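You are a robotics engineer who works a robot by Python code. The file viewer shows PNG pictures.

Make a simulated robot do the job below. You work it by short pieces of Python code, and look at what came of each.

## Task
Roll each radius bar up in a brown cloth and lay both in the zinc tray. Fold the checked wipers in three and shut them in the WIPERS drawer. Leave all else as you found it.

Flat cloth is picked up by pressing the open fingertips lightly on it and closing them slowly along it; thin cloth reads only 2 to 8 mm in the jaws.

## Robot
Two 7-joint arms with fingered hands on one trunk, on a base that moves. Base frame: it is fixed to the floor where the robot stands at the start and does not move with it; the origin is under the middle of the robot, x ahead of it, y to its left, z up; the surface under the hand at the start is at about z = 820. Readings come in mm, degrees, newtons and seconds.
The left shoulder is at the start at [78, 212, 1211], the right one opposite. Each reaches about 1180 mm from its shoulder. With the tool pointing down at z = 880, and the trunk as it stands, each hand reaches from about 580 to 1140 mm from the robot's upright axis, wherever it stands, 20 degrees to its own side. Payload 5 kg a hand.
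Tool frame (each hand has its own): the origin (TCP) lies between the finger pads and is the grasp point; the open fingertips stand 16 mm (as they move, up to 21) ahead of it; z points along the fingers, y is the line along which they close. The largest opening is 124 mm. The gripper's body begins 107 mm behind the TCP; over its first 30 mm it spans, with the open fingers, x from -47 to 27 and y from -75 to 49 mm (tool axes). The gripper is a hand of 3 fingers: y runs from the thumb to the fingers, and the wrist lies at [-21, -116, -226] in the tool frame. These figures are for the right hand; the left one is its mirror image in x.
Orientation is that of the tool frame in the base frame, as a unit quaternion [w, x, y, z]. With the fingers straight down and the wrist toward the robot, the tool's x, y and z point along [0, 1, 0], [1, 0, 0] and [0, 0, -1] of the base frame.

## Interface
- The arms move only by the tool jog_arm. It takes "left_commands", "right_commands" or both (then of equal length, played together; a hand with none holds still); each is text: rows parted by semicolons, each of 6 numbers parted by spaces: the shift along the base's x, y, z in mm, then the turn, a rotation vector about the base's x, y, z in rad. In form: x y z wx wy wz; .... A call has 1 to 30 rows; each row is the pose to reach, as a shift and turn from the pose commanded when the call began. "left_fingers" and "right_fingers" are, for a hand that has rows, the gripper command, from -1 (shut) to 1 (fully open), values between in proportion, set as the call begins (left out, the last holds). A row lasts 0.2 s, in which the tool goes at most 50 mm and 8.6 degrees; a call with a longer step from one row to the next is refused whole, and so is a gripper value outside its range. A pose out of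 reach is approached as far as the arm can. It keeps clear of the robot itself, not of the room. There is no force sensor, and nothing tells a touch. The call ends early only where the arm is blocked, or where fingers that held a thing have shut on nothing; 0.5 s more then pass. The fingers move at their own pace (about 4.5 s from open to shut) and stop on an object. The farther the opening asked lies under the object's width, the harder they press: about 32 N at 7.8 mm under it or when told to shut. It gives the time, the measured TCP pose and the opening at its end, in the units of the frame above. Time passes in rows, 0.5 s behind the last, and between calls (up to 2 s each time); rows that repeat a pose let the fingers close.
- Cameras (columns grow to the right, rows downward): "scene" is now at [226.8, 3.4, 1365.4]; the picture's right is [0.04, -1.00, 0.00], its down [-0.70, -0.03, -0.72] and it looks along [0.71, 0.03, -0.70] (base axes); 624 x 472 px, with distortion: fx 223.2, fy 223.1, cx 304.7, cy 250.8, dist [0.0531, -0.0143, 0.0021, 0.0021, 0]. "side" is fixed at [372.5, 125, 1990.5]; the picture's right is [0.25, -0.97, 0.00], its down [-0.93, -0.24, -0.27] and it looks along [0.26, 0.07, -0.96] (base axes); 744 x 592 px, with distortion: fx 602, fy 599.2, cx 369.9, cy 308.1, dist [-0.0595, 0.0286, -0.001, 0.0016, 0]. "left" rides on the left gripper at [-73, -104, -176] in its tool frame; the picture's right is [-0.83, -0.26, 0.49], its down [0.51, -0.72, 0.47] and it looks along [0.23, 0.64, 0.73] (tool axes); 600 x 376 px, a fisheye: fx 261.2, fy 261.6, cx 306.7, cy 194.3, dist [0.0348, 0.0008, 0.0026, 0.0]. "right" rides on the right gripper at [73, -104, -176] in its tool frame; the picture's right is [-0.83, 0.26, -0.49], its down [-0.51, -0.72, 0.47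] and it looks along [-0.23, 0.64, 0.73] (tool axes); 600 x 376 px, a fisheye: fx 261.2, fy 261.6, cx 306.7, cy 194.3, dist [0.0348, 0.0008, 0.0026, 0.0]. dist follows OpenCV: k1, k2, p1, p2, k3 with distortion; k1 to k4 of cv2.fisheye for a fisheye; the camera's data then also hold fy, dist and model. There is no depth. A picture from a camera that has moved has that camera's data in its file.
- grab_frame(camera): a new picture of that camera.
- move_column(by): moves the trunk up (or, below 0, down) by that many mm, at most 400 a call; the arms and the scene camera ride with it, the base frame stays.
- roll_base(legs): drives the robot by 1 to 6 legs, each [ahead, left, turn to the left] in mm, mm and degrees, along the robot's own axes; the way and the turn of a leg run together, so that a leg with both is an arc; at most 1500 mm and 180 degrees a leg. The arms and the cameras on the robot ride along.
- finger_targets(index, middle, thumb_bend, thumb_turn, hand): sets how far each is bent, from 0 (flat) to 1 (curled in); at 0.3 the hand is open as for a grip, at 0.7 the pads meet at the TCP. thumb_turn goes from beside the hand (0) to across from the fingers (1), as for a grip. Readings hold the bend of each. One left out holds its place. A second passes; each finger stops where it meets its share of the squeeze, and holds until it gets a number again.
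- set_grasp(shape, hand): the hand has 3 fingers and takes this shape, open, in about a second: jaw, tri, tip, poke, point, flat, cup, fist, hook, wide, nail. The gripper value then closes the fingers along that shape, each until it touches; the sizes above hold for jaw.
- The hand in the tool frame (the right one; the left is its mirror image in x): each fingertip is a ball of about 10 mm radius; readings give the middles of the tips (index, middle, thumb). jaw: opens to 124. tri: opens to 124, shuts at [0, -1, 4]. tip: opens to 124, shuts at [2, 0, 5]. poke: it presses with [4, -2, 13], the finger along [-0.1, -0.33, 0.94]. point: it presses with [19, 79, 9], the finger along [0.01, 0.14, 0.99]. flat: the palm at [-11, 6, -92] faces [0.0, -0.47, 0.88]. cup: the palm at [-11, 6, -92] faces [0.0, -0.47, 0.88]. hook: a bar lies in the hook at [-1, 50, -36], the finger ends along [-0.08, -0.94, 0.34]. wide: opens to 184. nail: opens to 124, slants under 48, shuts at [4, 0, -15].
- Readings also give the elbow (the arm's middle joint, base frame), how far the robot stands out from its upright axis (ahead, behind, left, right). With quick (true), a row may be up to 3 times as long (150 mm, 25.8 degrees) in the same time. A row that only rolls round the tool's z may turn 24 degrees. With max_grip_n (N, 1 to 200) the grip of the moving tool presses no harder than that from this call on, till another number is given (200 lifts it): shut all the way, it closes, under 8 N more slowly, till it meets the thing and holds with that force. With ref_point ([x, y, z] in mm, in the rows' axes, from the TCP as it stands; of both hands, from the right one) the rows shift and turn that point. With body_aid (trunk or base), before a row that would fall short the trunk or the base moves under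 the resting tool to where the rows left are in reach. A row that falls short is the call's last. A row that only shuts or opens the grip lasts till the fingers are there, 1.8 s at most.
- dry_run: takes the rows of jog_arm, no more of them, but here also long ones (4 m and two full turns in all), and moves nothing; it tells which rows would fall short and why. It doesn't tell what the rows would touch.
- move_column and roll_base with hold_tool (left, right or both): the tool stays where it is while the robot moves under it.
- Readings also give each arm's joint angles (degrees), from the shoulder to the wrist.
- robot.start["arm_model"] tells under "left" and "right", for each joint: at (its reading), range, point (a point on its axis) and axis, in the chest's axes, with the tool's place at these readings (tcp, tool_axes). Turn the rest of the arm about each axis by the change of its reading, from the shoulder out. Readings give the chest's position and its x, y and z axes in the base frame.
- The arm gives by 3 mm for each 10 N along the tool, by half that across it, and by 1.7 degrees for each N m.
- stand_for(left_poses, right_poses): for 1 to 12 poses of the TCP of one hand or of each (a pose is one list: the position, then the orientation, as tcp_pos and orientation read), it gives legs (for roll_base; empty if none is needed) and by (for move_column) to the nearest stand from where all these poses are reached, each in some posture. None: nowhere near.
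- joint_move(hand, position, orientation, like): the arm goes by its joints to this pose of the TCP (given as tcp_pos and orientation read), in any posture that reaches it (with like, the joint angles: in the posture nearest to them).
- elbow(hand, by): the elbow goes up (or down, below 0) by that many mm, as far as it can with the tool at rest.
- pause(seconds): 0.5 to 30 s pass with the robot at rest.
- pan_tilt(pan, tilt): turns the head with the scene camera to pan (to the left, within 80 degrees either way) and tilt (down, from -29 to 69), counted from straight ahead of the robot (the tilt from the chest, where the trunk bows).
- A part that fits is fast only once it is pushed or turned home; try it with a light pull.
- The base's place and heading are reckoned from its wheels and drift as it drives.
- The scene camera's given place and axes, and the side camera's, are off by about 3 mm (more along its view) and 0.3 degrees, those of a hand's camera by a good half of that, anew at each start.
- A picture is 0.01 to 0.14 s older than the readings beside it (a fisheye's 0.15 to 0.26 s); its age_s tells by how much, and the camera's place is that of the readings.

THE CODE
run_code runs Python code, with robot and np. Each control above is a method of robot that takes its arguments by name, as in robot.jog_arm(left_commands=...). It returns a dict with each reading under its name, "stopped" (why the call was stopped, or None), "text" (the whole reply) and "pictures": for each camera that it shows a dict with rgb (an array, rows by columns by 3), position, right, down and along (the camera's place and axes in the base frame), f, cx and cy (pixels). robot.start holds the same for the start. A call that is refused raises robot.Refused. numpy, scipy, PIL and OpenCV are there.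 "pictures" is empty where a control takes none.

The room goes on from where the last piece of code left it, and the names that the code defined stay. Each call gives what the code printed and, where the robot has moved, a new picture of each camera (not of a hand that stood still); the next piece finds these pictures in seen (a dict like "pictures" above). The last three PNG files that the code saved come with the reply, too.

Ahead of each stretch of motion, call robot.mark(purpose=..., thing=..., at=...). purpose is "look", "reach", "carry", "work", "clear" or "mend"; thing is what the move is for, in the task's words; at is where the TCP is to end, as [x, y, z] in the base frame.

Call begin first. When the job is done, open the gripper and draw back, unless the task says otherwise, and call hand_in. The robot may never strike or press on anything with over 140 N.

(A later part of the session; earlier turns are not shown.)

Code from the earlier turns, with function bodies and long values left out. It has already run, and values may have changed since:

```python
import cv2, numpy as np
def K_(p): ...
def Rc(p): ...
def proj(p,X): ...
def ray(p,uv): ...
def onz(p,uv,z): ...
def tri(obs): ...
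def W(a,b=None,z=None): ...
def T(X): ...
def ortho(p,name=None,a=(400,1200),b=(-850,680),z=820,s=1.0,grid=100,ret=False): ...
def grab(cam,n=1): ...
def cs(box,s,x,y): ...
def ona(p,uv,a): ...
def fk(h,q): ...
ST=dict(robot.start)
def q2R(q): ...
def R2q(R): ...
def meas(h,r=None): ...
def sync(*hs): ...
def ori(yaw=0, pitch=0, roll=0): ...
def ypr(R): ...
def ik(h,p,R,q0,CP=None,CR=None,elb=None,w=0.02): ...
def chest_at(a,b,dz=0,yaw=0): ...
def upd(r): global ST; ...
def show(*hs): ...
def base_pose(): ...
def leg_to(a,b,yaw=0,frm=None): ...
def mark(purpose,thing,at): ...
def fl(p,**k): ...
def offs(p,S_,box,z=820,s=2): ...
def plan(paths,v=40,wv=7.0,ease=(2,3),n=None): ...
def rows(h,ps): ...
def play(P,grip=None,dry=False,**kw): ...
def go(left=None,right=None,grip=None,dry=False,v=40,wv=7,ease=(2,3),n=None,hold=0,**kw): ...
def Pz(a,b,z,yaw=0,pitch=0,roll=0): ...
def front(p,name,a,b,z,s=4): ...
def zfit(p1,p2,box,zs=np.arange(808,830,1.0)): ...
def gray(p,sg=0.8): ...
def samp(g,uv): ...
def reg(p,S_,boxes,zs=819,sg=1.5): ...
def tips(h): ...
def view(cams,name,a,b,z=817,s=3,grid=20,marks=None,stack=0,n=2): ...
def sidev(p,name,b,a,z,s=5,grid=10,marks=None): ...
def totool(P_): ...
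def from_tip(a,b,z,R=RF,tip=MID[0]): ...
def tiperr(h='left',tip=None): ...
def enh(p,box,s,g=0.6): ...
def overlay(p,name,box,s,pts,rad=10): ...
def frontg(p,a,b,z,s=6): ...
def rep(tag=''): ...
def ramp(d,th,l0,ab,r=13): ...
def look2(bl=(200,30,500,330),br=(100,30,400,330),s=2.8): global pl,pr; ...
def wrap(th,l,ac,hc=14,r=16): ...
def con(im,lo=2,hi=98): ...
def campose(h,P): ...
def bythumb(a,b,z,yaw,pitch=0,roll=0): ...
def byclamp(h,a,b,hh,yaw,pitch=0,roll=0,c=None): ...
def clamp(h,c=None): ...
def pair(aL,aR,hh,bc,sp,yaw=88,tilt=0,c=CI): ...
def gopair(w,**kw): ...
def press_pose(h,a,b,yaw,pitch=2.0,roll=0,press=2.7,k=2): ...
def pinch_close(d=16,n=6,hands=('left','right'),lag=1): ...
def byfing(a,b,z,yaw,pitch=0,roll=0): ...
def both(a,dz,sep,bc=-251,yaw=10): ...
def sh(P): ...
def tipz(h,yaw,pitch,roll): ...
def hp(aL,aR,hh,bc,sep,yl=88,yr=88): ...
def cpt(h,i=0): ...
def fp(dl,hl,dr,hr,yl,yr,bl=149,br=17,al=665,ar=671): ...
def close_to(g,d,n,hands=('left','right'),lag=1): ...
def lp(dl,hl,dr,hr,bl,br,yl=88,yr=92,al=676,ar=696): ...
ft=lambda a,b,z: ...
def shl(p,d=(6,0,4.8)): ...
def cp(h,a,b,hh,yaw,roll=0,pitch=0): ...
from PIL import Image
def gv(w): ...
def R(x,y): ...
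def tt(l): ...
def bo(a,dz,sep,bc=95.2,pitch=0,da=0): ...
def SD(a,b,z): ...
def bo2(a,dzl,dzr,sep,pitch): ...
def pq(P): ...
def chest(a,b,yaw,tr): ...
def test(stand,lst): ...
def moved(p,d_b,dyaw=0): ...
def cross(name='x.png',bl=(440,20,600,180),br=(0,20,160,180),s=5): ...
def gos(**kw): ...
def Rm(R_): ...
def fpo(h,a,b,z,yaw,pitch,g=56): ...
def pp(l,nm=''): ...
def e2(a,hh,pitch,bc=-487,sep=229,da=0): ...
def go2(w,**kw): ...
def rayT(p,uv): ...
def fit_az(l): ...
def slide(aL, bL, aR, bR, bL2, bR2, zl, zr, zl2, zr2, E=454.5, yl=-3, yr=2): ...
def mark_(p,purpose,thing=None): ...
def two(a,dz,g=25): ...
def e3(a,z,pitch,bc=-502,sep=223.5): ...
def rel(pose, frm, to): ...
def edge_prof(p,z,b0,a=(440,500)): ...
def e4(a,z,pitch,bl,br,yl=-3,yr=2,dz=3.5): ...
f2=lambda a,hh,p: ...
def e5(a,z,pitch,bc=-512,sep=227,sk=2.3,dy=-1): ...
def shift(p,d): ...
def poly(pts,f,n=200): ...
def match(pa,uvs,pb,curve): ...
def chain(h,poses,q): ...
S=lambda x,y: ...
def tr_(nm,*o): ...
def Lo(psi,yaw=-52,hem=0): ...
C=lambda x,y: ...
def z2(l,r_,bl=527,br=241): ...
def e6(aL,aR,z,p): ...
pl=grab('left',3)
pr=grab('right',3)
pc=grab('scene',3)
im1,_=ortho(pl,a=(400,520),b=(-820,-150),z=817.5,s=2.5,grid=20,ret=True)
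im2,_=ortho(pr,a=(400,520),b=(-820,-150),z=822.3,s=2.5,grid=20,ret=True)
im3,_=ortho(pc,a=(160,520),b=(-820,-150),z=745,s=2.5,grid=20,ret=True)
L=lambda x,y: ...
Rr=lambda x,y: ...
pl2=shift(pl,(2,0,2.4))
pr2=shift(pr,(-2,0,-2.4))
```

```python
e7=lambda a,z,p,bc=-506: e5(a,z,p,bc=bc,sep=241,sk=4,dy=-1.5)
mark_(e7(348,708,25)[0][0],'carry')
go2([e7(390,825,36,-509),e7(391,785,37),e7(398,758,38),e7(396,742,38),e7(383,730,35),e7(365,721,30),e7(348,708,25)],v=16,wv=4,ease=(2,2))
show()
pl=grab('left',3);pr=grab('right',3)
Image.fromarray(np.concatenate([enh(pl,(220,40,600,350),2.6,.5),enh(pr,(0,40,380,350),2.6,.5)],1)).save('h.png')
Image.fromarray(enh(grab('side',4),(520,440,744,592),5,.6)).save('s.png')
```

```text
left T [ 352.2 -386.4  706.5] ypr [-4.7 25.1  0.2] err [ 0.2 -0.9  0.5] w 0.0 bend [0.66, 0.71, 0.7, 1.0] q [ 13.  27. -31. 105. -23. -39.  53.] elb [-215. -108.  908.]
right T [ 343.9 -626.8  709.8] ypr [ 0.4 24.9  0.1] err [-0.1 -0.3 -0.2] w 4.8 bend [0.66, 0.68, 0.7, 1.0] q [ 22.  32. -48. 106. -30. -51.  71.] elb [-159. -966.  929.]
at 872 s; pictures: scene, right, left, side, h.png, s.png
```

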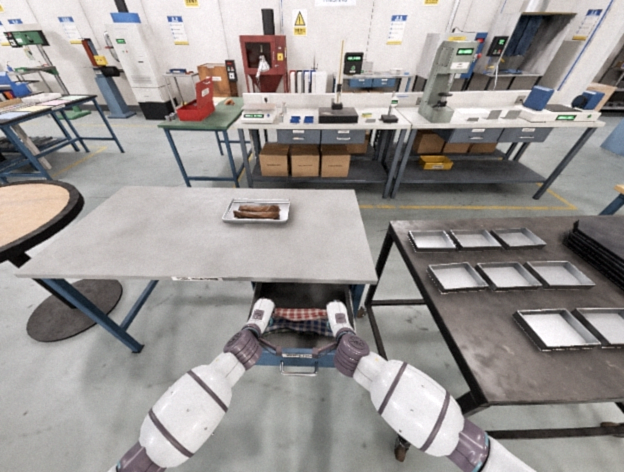

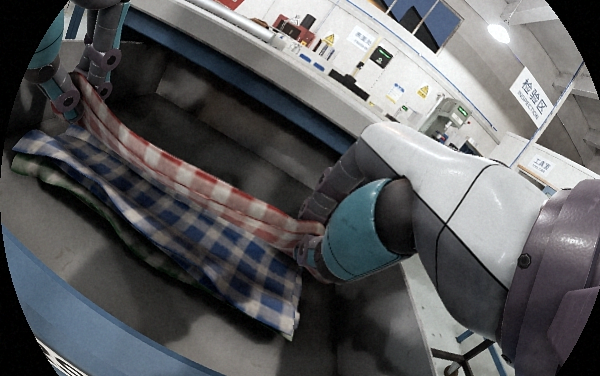

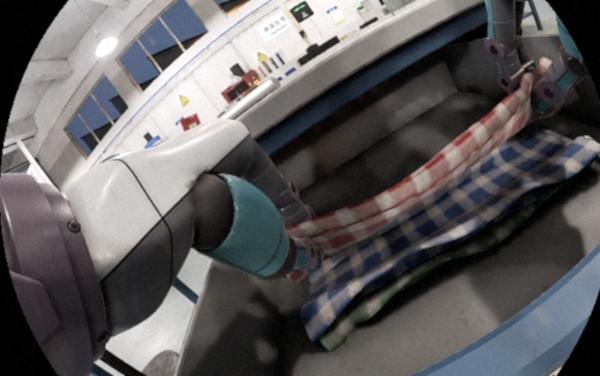

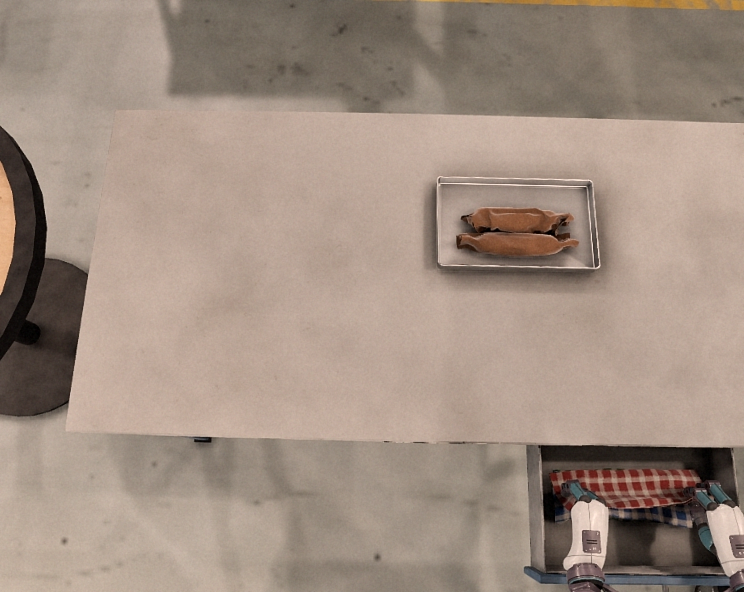

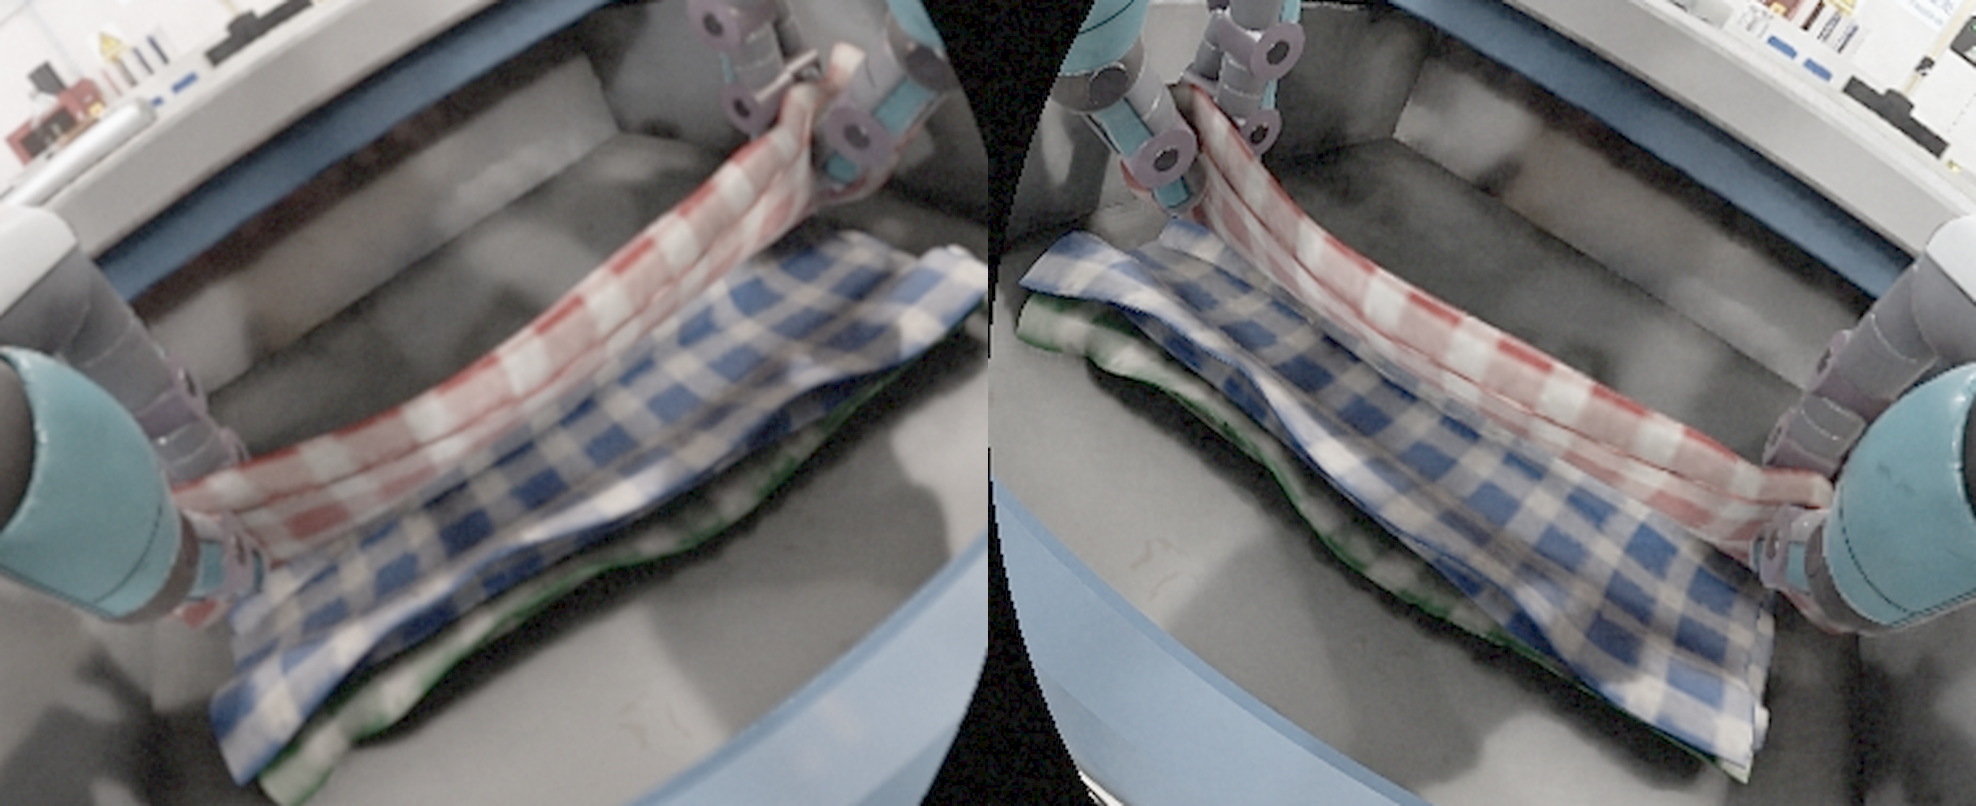

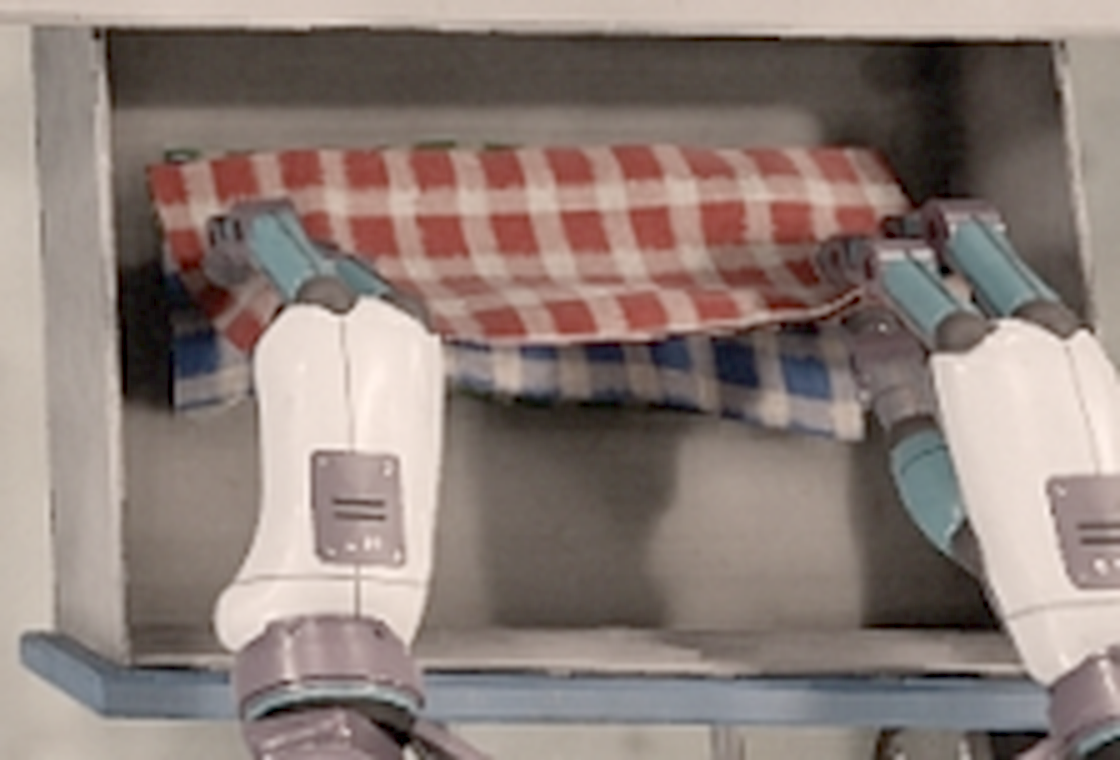

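```python
mark_(e7(312,800,10)[0][0],'clear')
go2([e7(341,713,24)],grip={'left':46,'right':46},n=6,ease=(1,1))
go2([e7(318,718,17),e7(305,738,12),e7(310,805,10)],v=18,wv=5,ease=(2,2))
show()
pl=grab('left',3);pr=grab('right',3)
Image.fromarray(np.concatenate([enh(pl,(220,40,600,376),2.6,.55),enh(pr,(0,40,380,376),2.6,.55)],1)).save('h.png')
Image.fromarray(enh(grab('side',4),(520,440,744,592),5,.6)).save('s.png')
```

```text
left T [ 314.5 -386.   803.4] ypr [-4.5 10.3 -0.2] err [ 0.5 -0.5  0.4] w 47.0 bend [0.55, 0.55, 0.55, 1.0] q [ 20.  34. -33. 121.   1. -66.  43.] elb [-165.  -60.  938.]
right T [ 306.2 -627.   807. ] ypr [ 0.3 10.1  0.2] err [ 0.2 -0.5  0. ] w 47.0 bend [0.55, 0.56, 0.54, 1.0] q [ 28.  37. -47. 121.  -4. -73.  57.] elb [-116. -998.  960.]
at 876 s; pictures: scene, right, left, side, h.png, s.png
```

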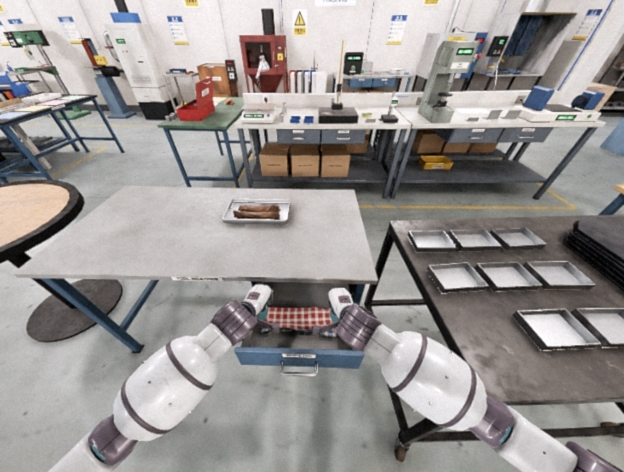

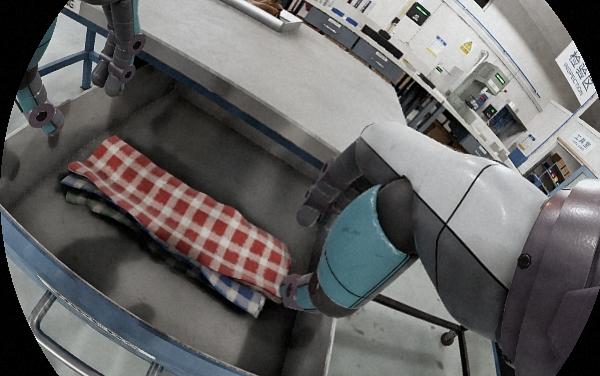

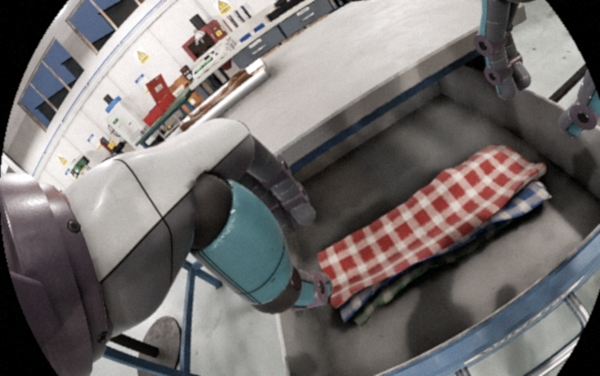

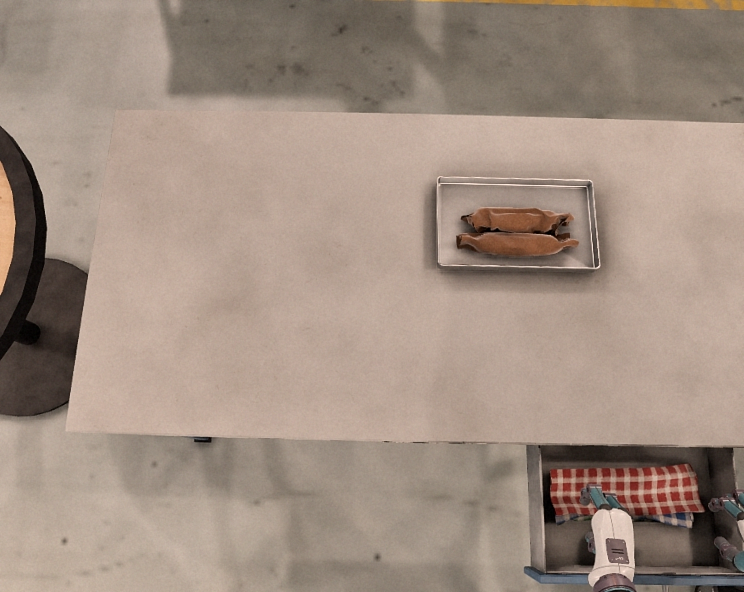

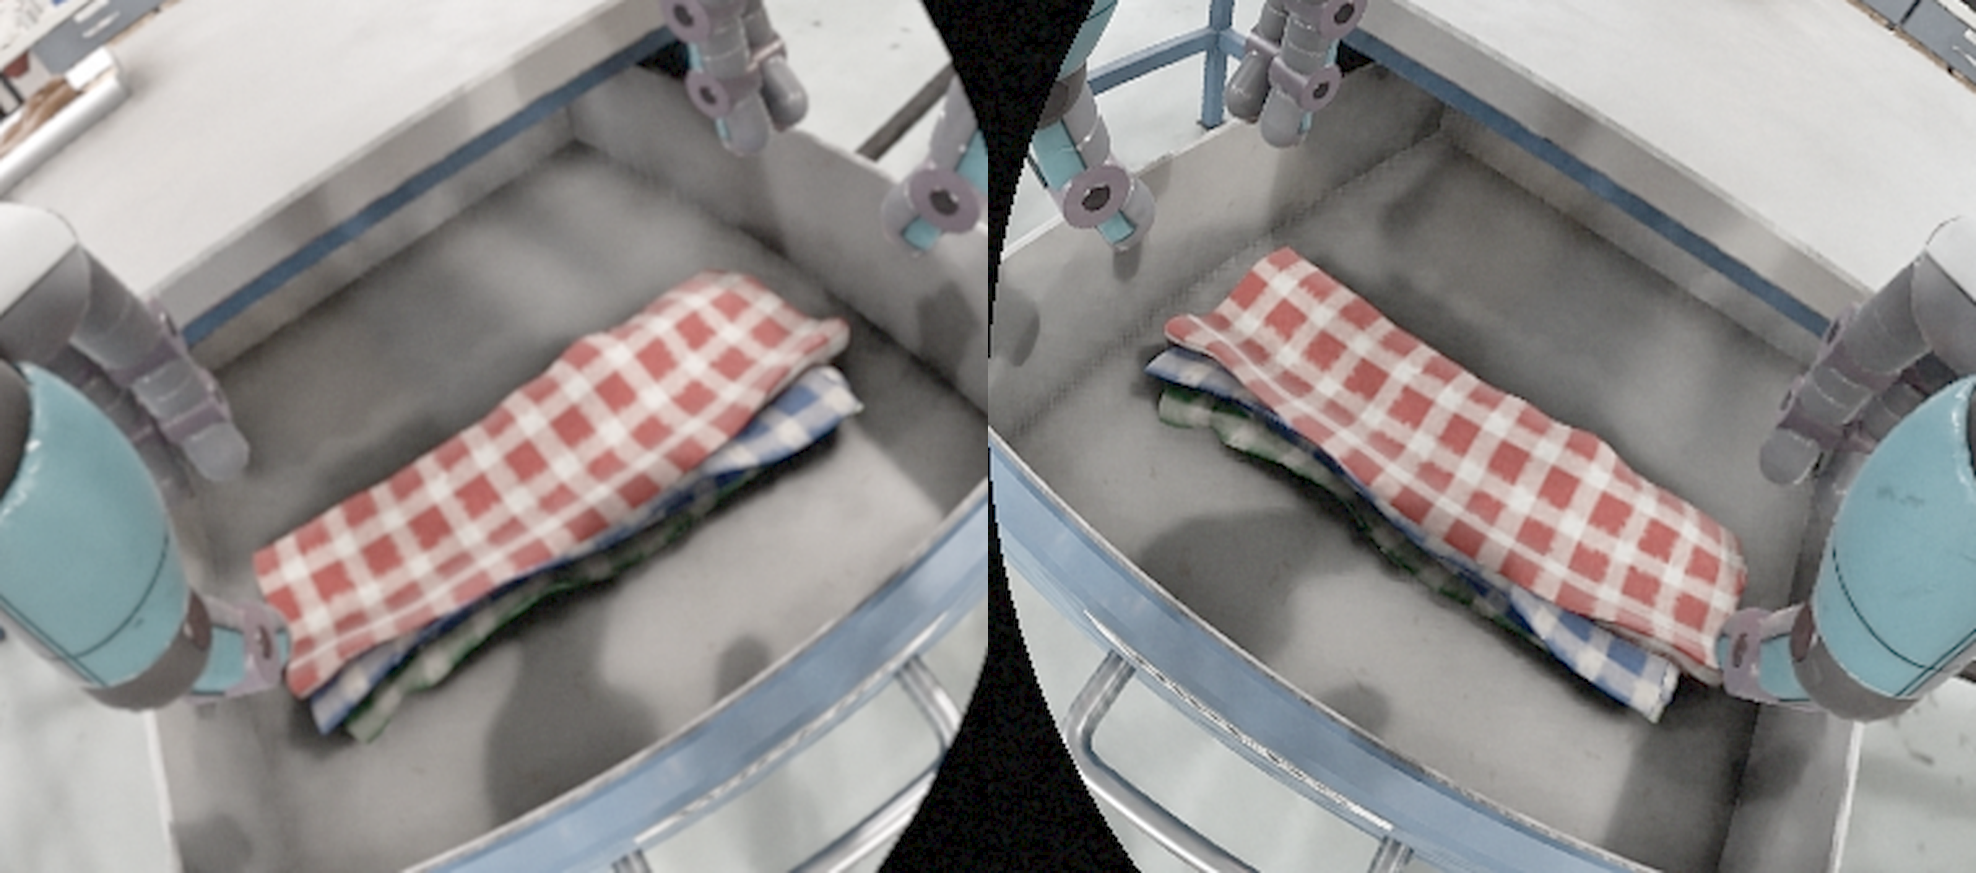

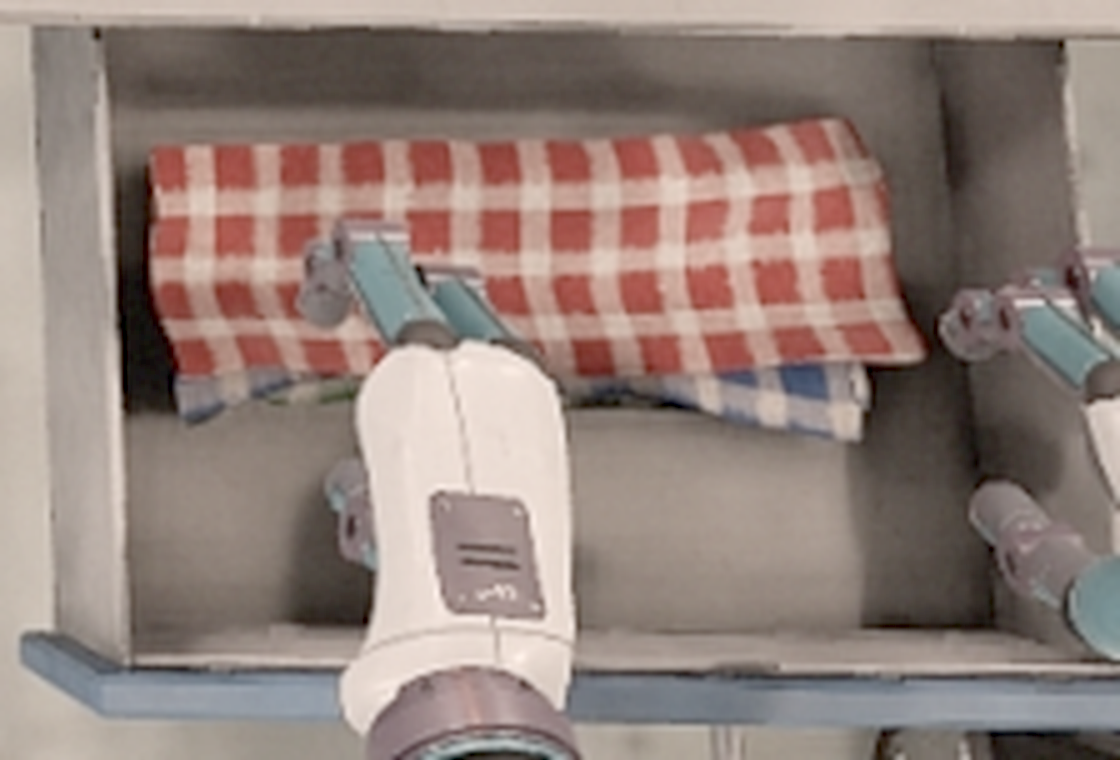

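```python
THING='WIPERS drawer'
pc=grab('scene',4)
ims=[ortho(p,a=(110,230),b=(-600,-400),z=z_,s=4,grid=20,ret=True)[0] for p,z_ in((pl,680),(pr,684),(pc,682))]
Image.fromarray(np.vstack(ims)).save('v.png')
H_=lambda a,z=676,p=54: Pz(a,-503,z,-2.5,p,0)
lp=[Pz(230,-420,850,-3,25),Pz(120,-485,790,-2.5,46),H_(117,702),H_(149.5),H_(420)]
rp=[Pz(290,-660,860,0,14),Pz(260,-700,900,2,20),Pz(260,-700,900,2,20),Pz(260,-700,900,2,20),Pz(260,-700,900,2,20)]
go(left=lp,right=rp,dry=True,v=40)
q=np.array(ST['left_joint angles'])
for x in lp:
    q,e,pts=ik('left',x[0],x[1],q); print(round(e,1),q.round().astype(int).tolist(),T(pts[3]).round(),T(pts[5]).round())
```

```text
DRY 19 every row is in reach
left fingertips at the last pose, as now bent (base frame): [[546.0, -400.0, 699.0], [542.0, -376.0, 700.0], [505.0, -399.0, 647.0]]
right fingertips at the last pose, as now bent (base frame): [[441.0, -608.0, 907.0], [446.0, -631.0, 906.0], [381.0, -632.0, 886.0]]
0.0 [5, 32, -34, 133, -25, -61, 51] [-273.  -76.  926.] [  31. -388. 1005.]
0.0 [-2, 33, -55, 122, -82, -58, 92] [-333.  -71.  940.] [-121. -453.  863.]
0.0 [2, 29, -61, 103, -98, -64, 111] [-307. -103.  917.] [-132. -471.  741.]
0.0 [6, 28, -61, 98, -98, -63, 114] [-284. -117.  907.] [-100. -471.  715.]
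0.0 [27, 19, -55, 78, -88, -48, 118] [-115. -183.  894.] [ 171. -471.  715.]
at 876 s; pictures: scene, side, v.png
```

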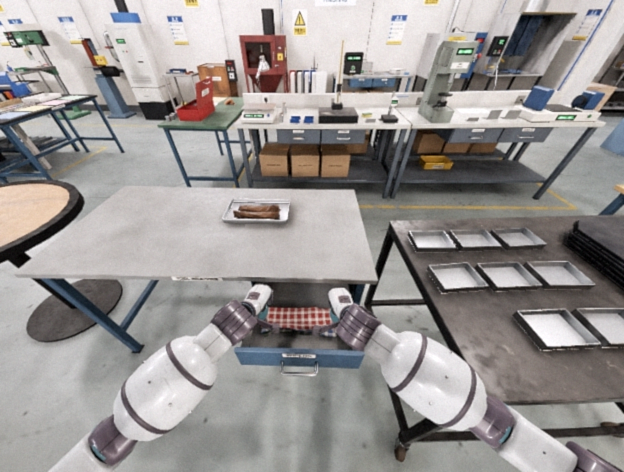

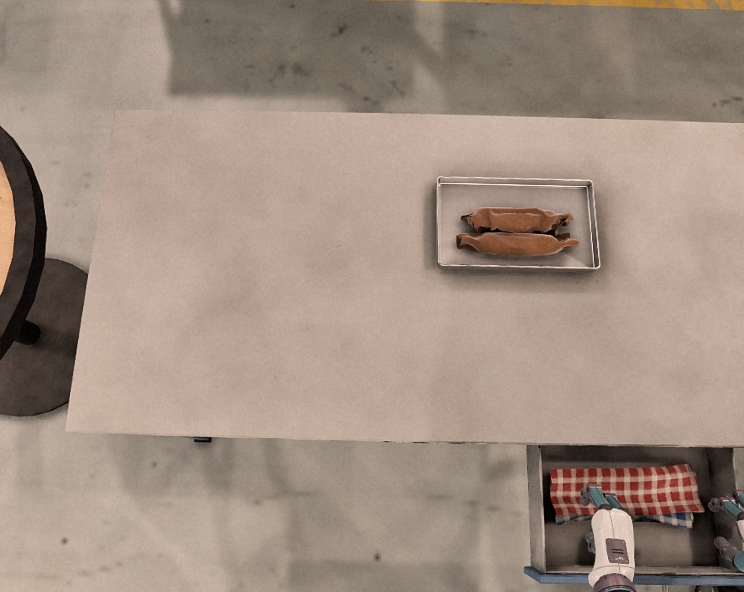

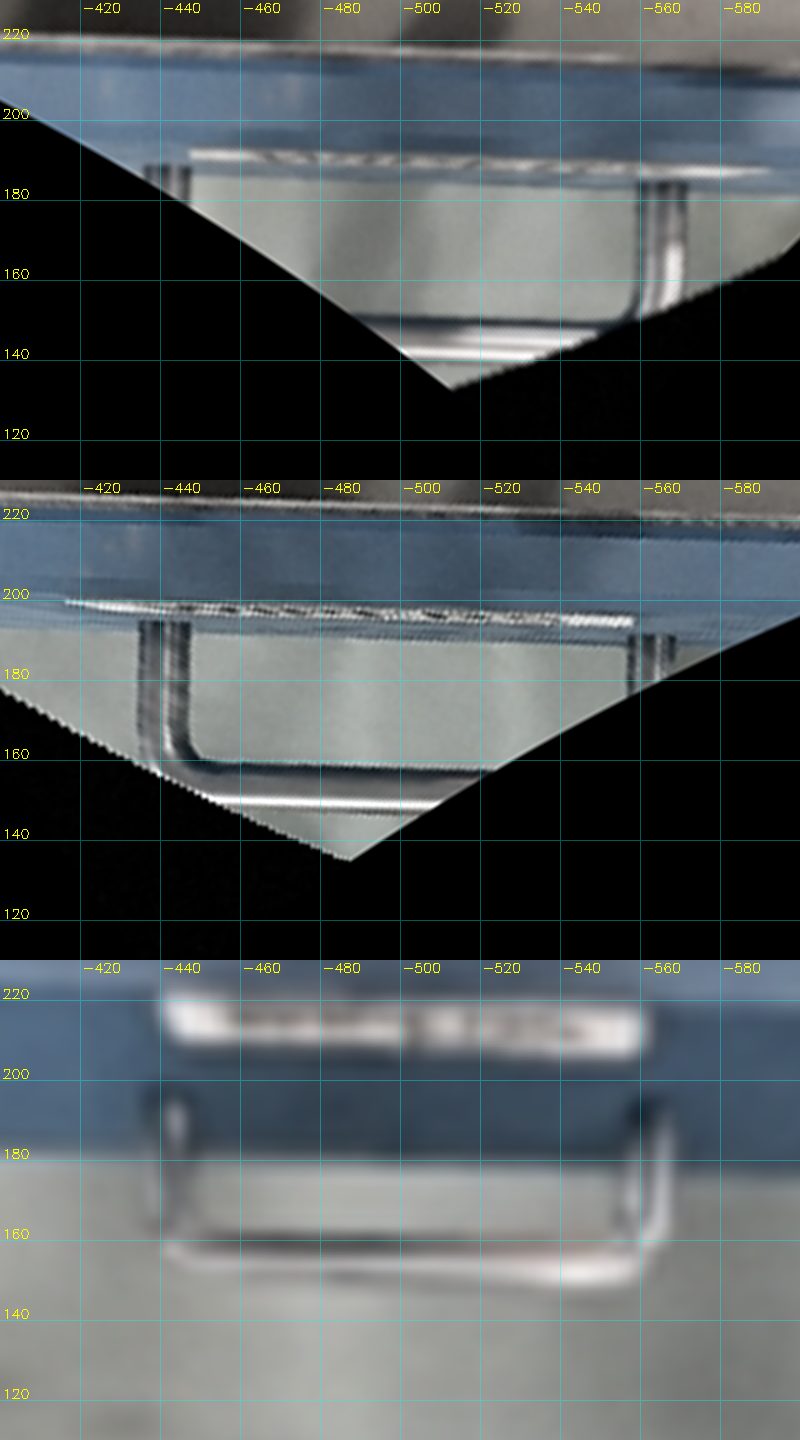

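```python
print(THING)
show()
for p in lp: print(p)
for p in rp: print(p)
```

```text
WIPERS drawer
left T [ 314.5 -386.   803.4] ypr [-4.5 10.3 -0.2] err [ 0.5 -0.5  0.4] w 47.0 bend [0.55, 0.55, 0.55, 1.0] q [ 20.  34. -33. 121.   1. -66.  43.] elb [-165.  -60.  938.]
right T [ 306.2 -627.   807. ] ypr [ 0.3 10.1  0.2] err [ 0.2 -0.5  0. ] w 47.0 bend [0.55, 0.56, 0.54, 1.0] q [ 28.  37. -47. 121.  -4. -73.  57.] elb [-116. -998.  960.]
(array([ 318.6, -357.5,  850. ]), array([[-0.2,  0.9,  0.4],
       [ 1. ,  0.2,  0.1],
       [ 0. ,  0.4, -0.9]]))
(array([ 226. , -445.6,  790. ]), array([[-0.2,  0.7,  0.7],
       [ 1. ,  0.1,  0.1],
       [ 0. ,  0.7, -0.7]]))
(array([ 227.2, -463.8,  702. ]), array([[-0.2,  0.6,  0.8],
       [ 1. ,  0.1,  0.1],
       [ 0. ,  0.8, -0.6]]))
(array([ 258.8, -456.5,  676. ]), array([[-0.2,  0.6,  0.8],
       [ 1. ,  0.1,  0.1],
       [ 0. ,  0.8, -0.6]]))
(array([ 522.4, -395.6,  676. ]), array([[-0.2,  0.6,  0.8],
       [ 1. ,  0.1,  0.1],
       [ 0. ,  0.8, -0.6]]))
(array([ 431. , -577.8,  860. ]), array([[-0.2,  0.9,  0.2],
       [ 1. ,  0.2,  0.1],
       [ 0. ,  0.2, -1. ]]))
(array([ 410.8, -623.6,  900. ]), array([[-0.3,  0.9,  0.3],
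       [ 1. ,  0.2,  0.1],
       [ 0. ,  0.3, -0.9]]))
(array([ 410.8, -623.6,  900. ]), array([[-0.3,  0.9,  0.3],
       [ 1. ,  0.2,  0.1],
       [ 0. ,  0.3, -0.9]]))
(array([ 410.8, -623.6,  900. ]), array([[-0.3,  0.9,  0.3],
       [ 1. ,  0.2,  0.1],
       [ 0. ,  0.3, -0.9]]))
(array([ 410.8, -623.6,  900. ]), array([[-0.3,  0.9,  0.3],
       [ 1. ,  0.2,  0.1],
       [ 0. ,  0.3, -0.9]]))
at 876 s; pictures: none, as the robot has not moved
```

```python
mark_(H_(149.5)[0],'reach')
r=gos(left=lp[:3],right=rp[:3],grip={'left':36},v=40,wv=7)
show()
look2((100,30,500,376),(100,30,500,376),2.2)
```

```text
left T [ 117.  -503.4  702.4] ypr [-2.6 53.9  0. ] err [-0.  -0.4  0.4] w 34.9 bend [0.59, 0.58, 0.59, 1.0] q [  -8.   22.  -47.  103. -109.  -52.  115.] elb [-384. -150.  917.]
right T [ 260.5 -701.4  899.7] ypr [ 1.9 19.7  0.1] err [ 0.5 -1.4 -0.3] w 47.0 bend [0.55, 0.56, 0.54, 1.0] q [ 21.  51. -40. 136.  -7. -69.  62.] elb [ -175. -1091.  1027.]
at 880 s; pictures: scene, right, left, side, h.png
```

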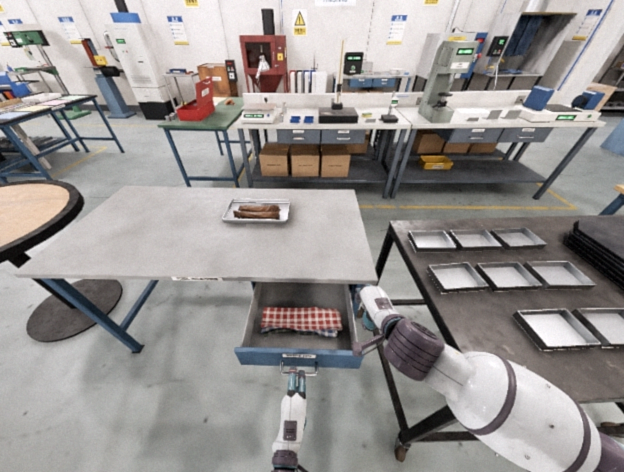

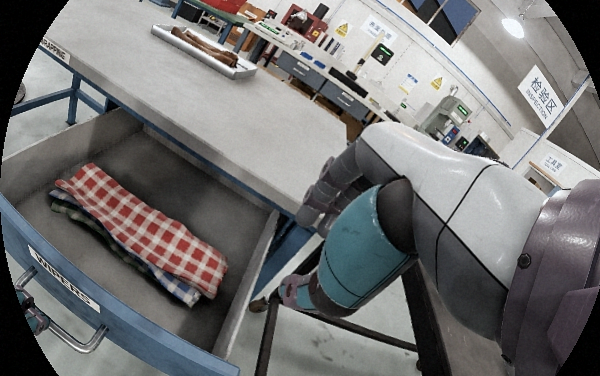

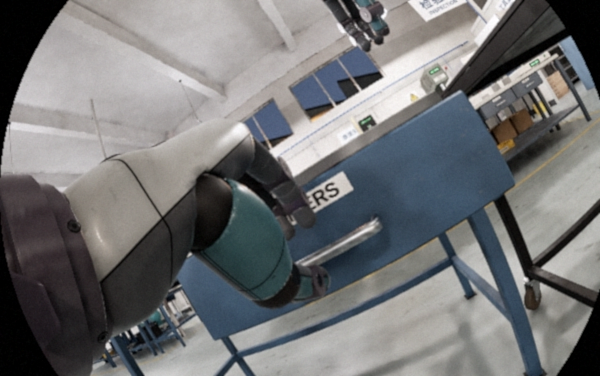

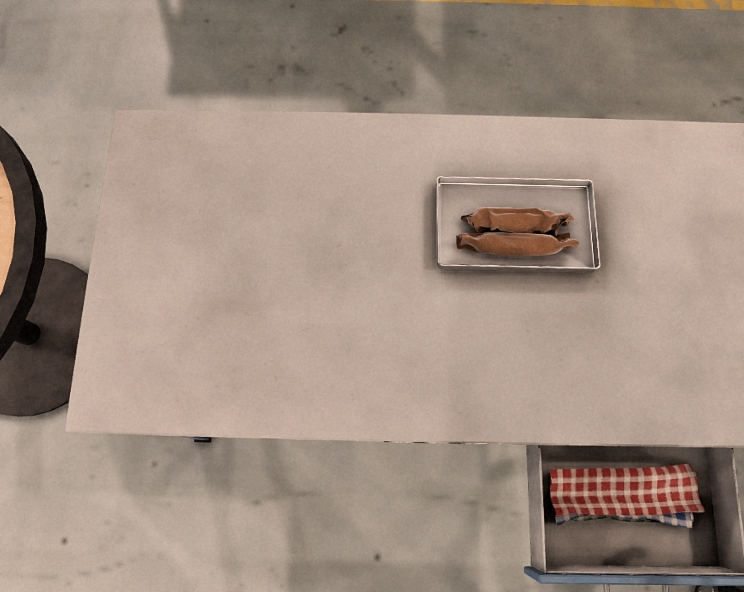

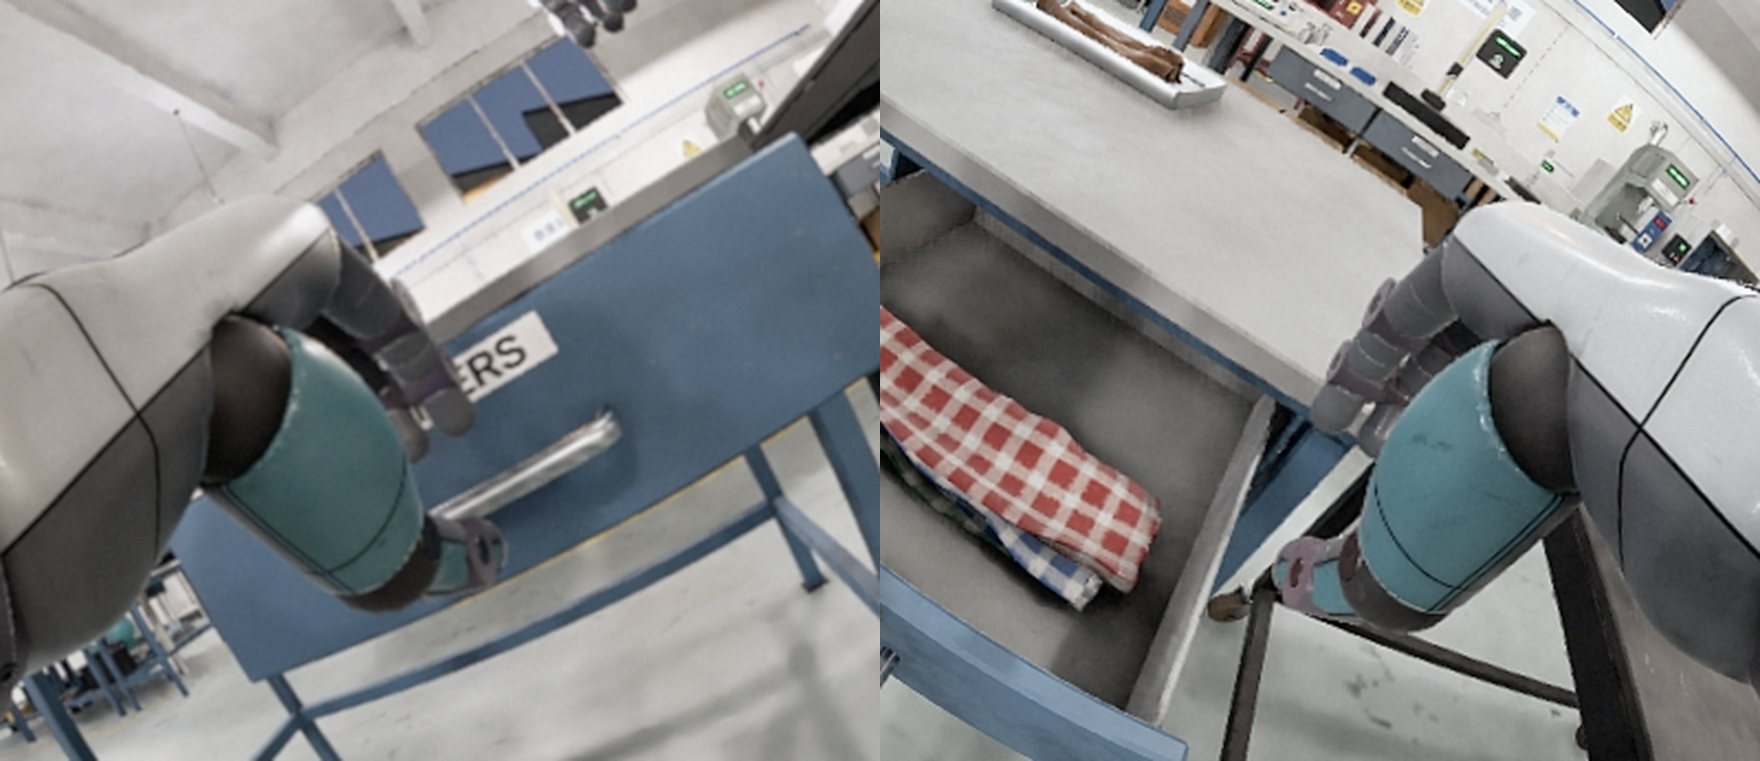

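```python
from PIL import ImageDraw
def ov(p,box,s,pts):
    im=Image.fromarray(enh(p,box,s,.8)); d=ImageDraw.Draw(im)
    for X,c in pts:
        u,v=proj(p,X)[0]; u=(u+.5-box[0])*s; v=(v+.5-box[1])*s
        d.ellipse((u-2,v-2,u+2,v+2),fill=c)
    return np.array(im)
pts=[(W(145+0.025*(b+503),b,680),(255,0,0)) for b in range(-555,-445,10)]+[(W(a,b,680),(0,255,0)) for a in(165,185) for b in(-441,-565)]
A=ov(pl,(240,160,440,340),4.5,pts); B=ov(pr,(0,196,200,376),4.5,pts)
Image.fromarray(np.concatenate([A,B],1)).save('h.png')
```

```text
at 880 s; pictures: h.png
```

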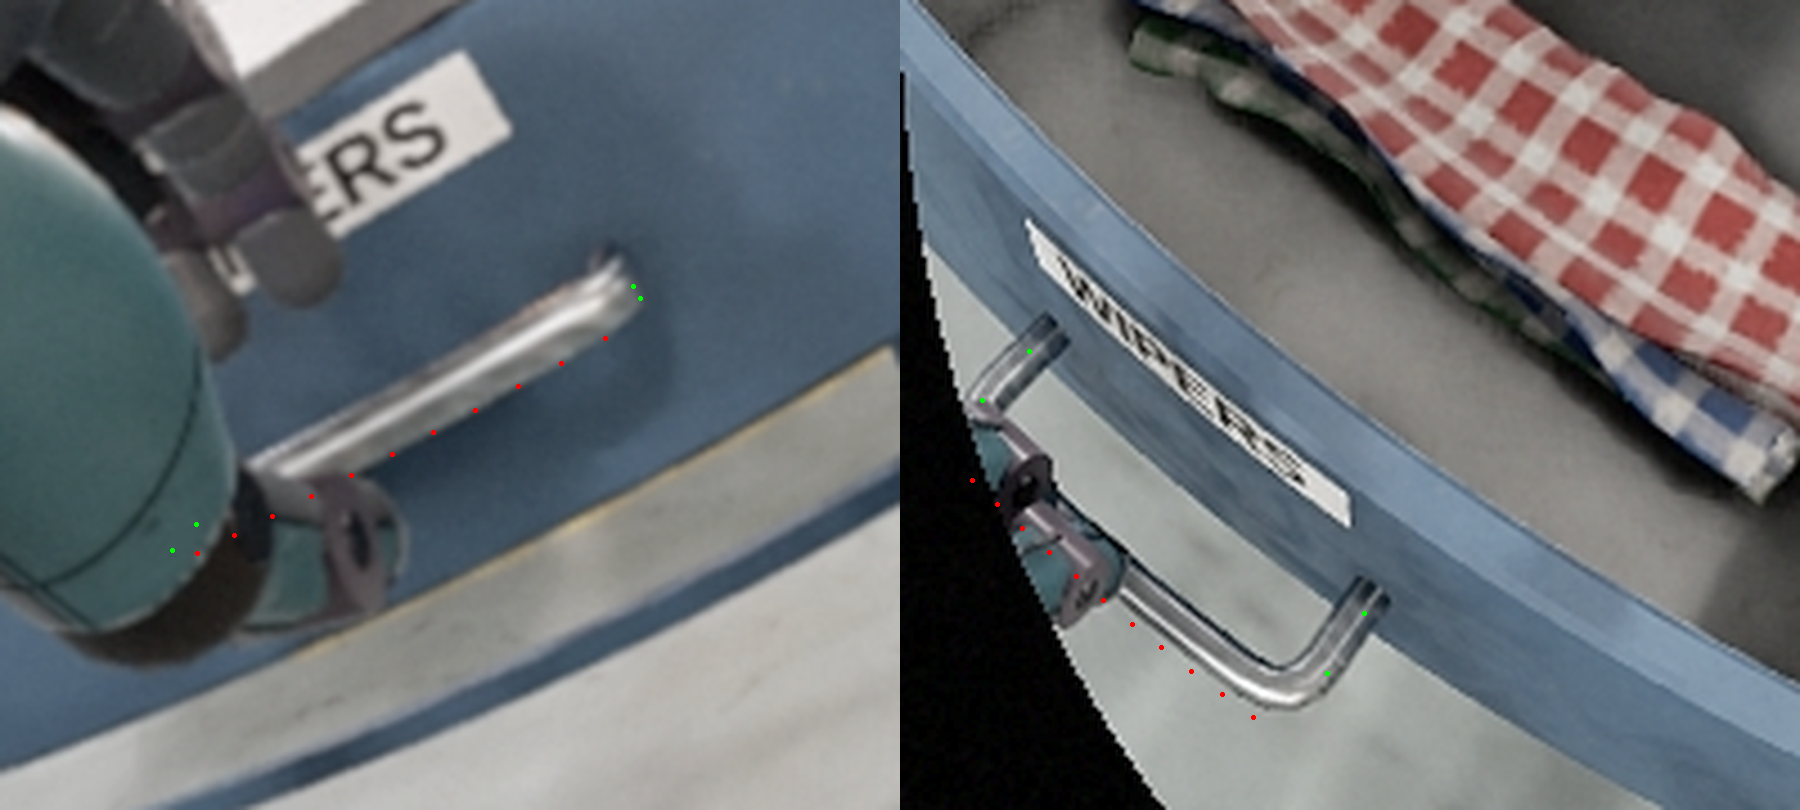

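```python
def px(u,v,box,s,off=0): return np.array([(u-off)/s+box[0]-.5,v/s+box[1]-.5])
bl=(240,160,440,340); br=(0,196,200,376)
# post base (right post)
tr_('post base R',(pl,px(607,262,bl,4.5)),(pr,px(1372,592,br,4.5,900)))
tr_('label BR',(pl,px(513,130,bl,4.5)),(pr,px(1351,527,br,4.5,900)))
tr_('label TR',(pl,px(466,50,bl,4.5)),(pr,px(1350,494,br,4.5,900)))
for u,v in((480,375),(350,447)):
    for a in(145,150,155):
        r_=ray(pl,px(u,v,bl,4.5))[0]; o=T(pl['position']); d=T(pl['position']+r_)-o
        print('L',a,(o+d*(a-o[0])/d[0]).round(1))
for u,v in((1160,608),(1230,665)):
    for z in(680,685):
        r_=ray(pr,px(u,v,br,4.5,900))[0]; o=T(pr['position']); d=T(pr['position']+r_)-o
        print('R',z,(o+d*(z-o[2])/d[2]).round(1))
print(T(pl['position']),T(pr['position']))
```

```text
post base R [ 189.6 -563.6  687.4] [[1.1, -0.4], [-0.8, -0.6]]
label BR [ 190.3 -559.3  726. ] [[0.3, -0.1], [-0.3, -0.2]]
label TR [ 190.3 -559.8  748. ] [[0.6, -0.2], [-0.5, -0.4]]
L 145 [ 145.  -529.3  685.9]
L 150 [ 150.  -528.5  685.1]
L 155 [ 155.  -527.7  684.4]
L 145 [ 145.  -498.   685.6]
L 150 [ 150.  -496.6  684.9]
L 155 [ 155.  -495.1  684.1]
R 680 [ 152.8 -518.5  680. ]
R 685 [ 152.1 -520.2  685. ]
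R 680 [ 151.7 -542.5  680. ]
R 685 [ 151.  -543.8  685. ]
[ -91.1 -565.4  721.5] [ 100.3 -634.1 1031. ]
at 880 s; pictures: none, as the robot has not moved
```

```python
g=H_(152.5,682)
mark_(g[0],'reach')
r=gos(left=[H_(135,694),g],v=20,wv=5)
r=gos(left=[g],grip={'left':-1},n=1,hold=3)
show('left')
pl=grab('left',3); pr=grab('right',3)
Image.fromarray(np.concatenate([enh(pl,bl,4.5,.8),enh(pr,br,4.5,.8)],1)).save('h.png')
```

```text
left T [ 154.8 -503.6  678.2] ypr [-2.6 53.9  0.2] err [ 2.3 -0.6 -3.8] w 1.0 bend [0.71, 0.72, 0.68, 1.0] q [  -4.   21.  -46.   98. -108.  -51.  117.] elb [-354. -162.  903.]
at 884 s; pictures: scene, left, side, h.png
```

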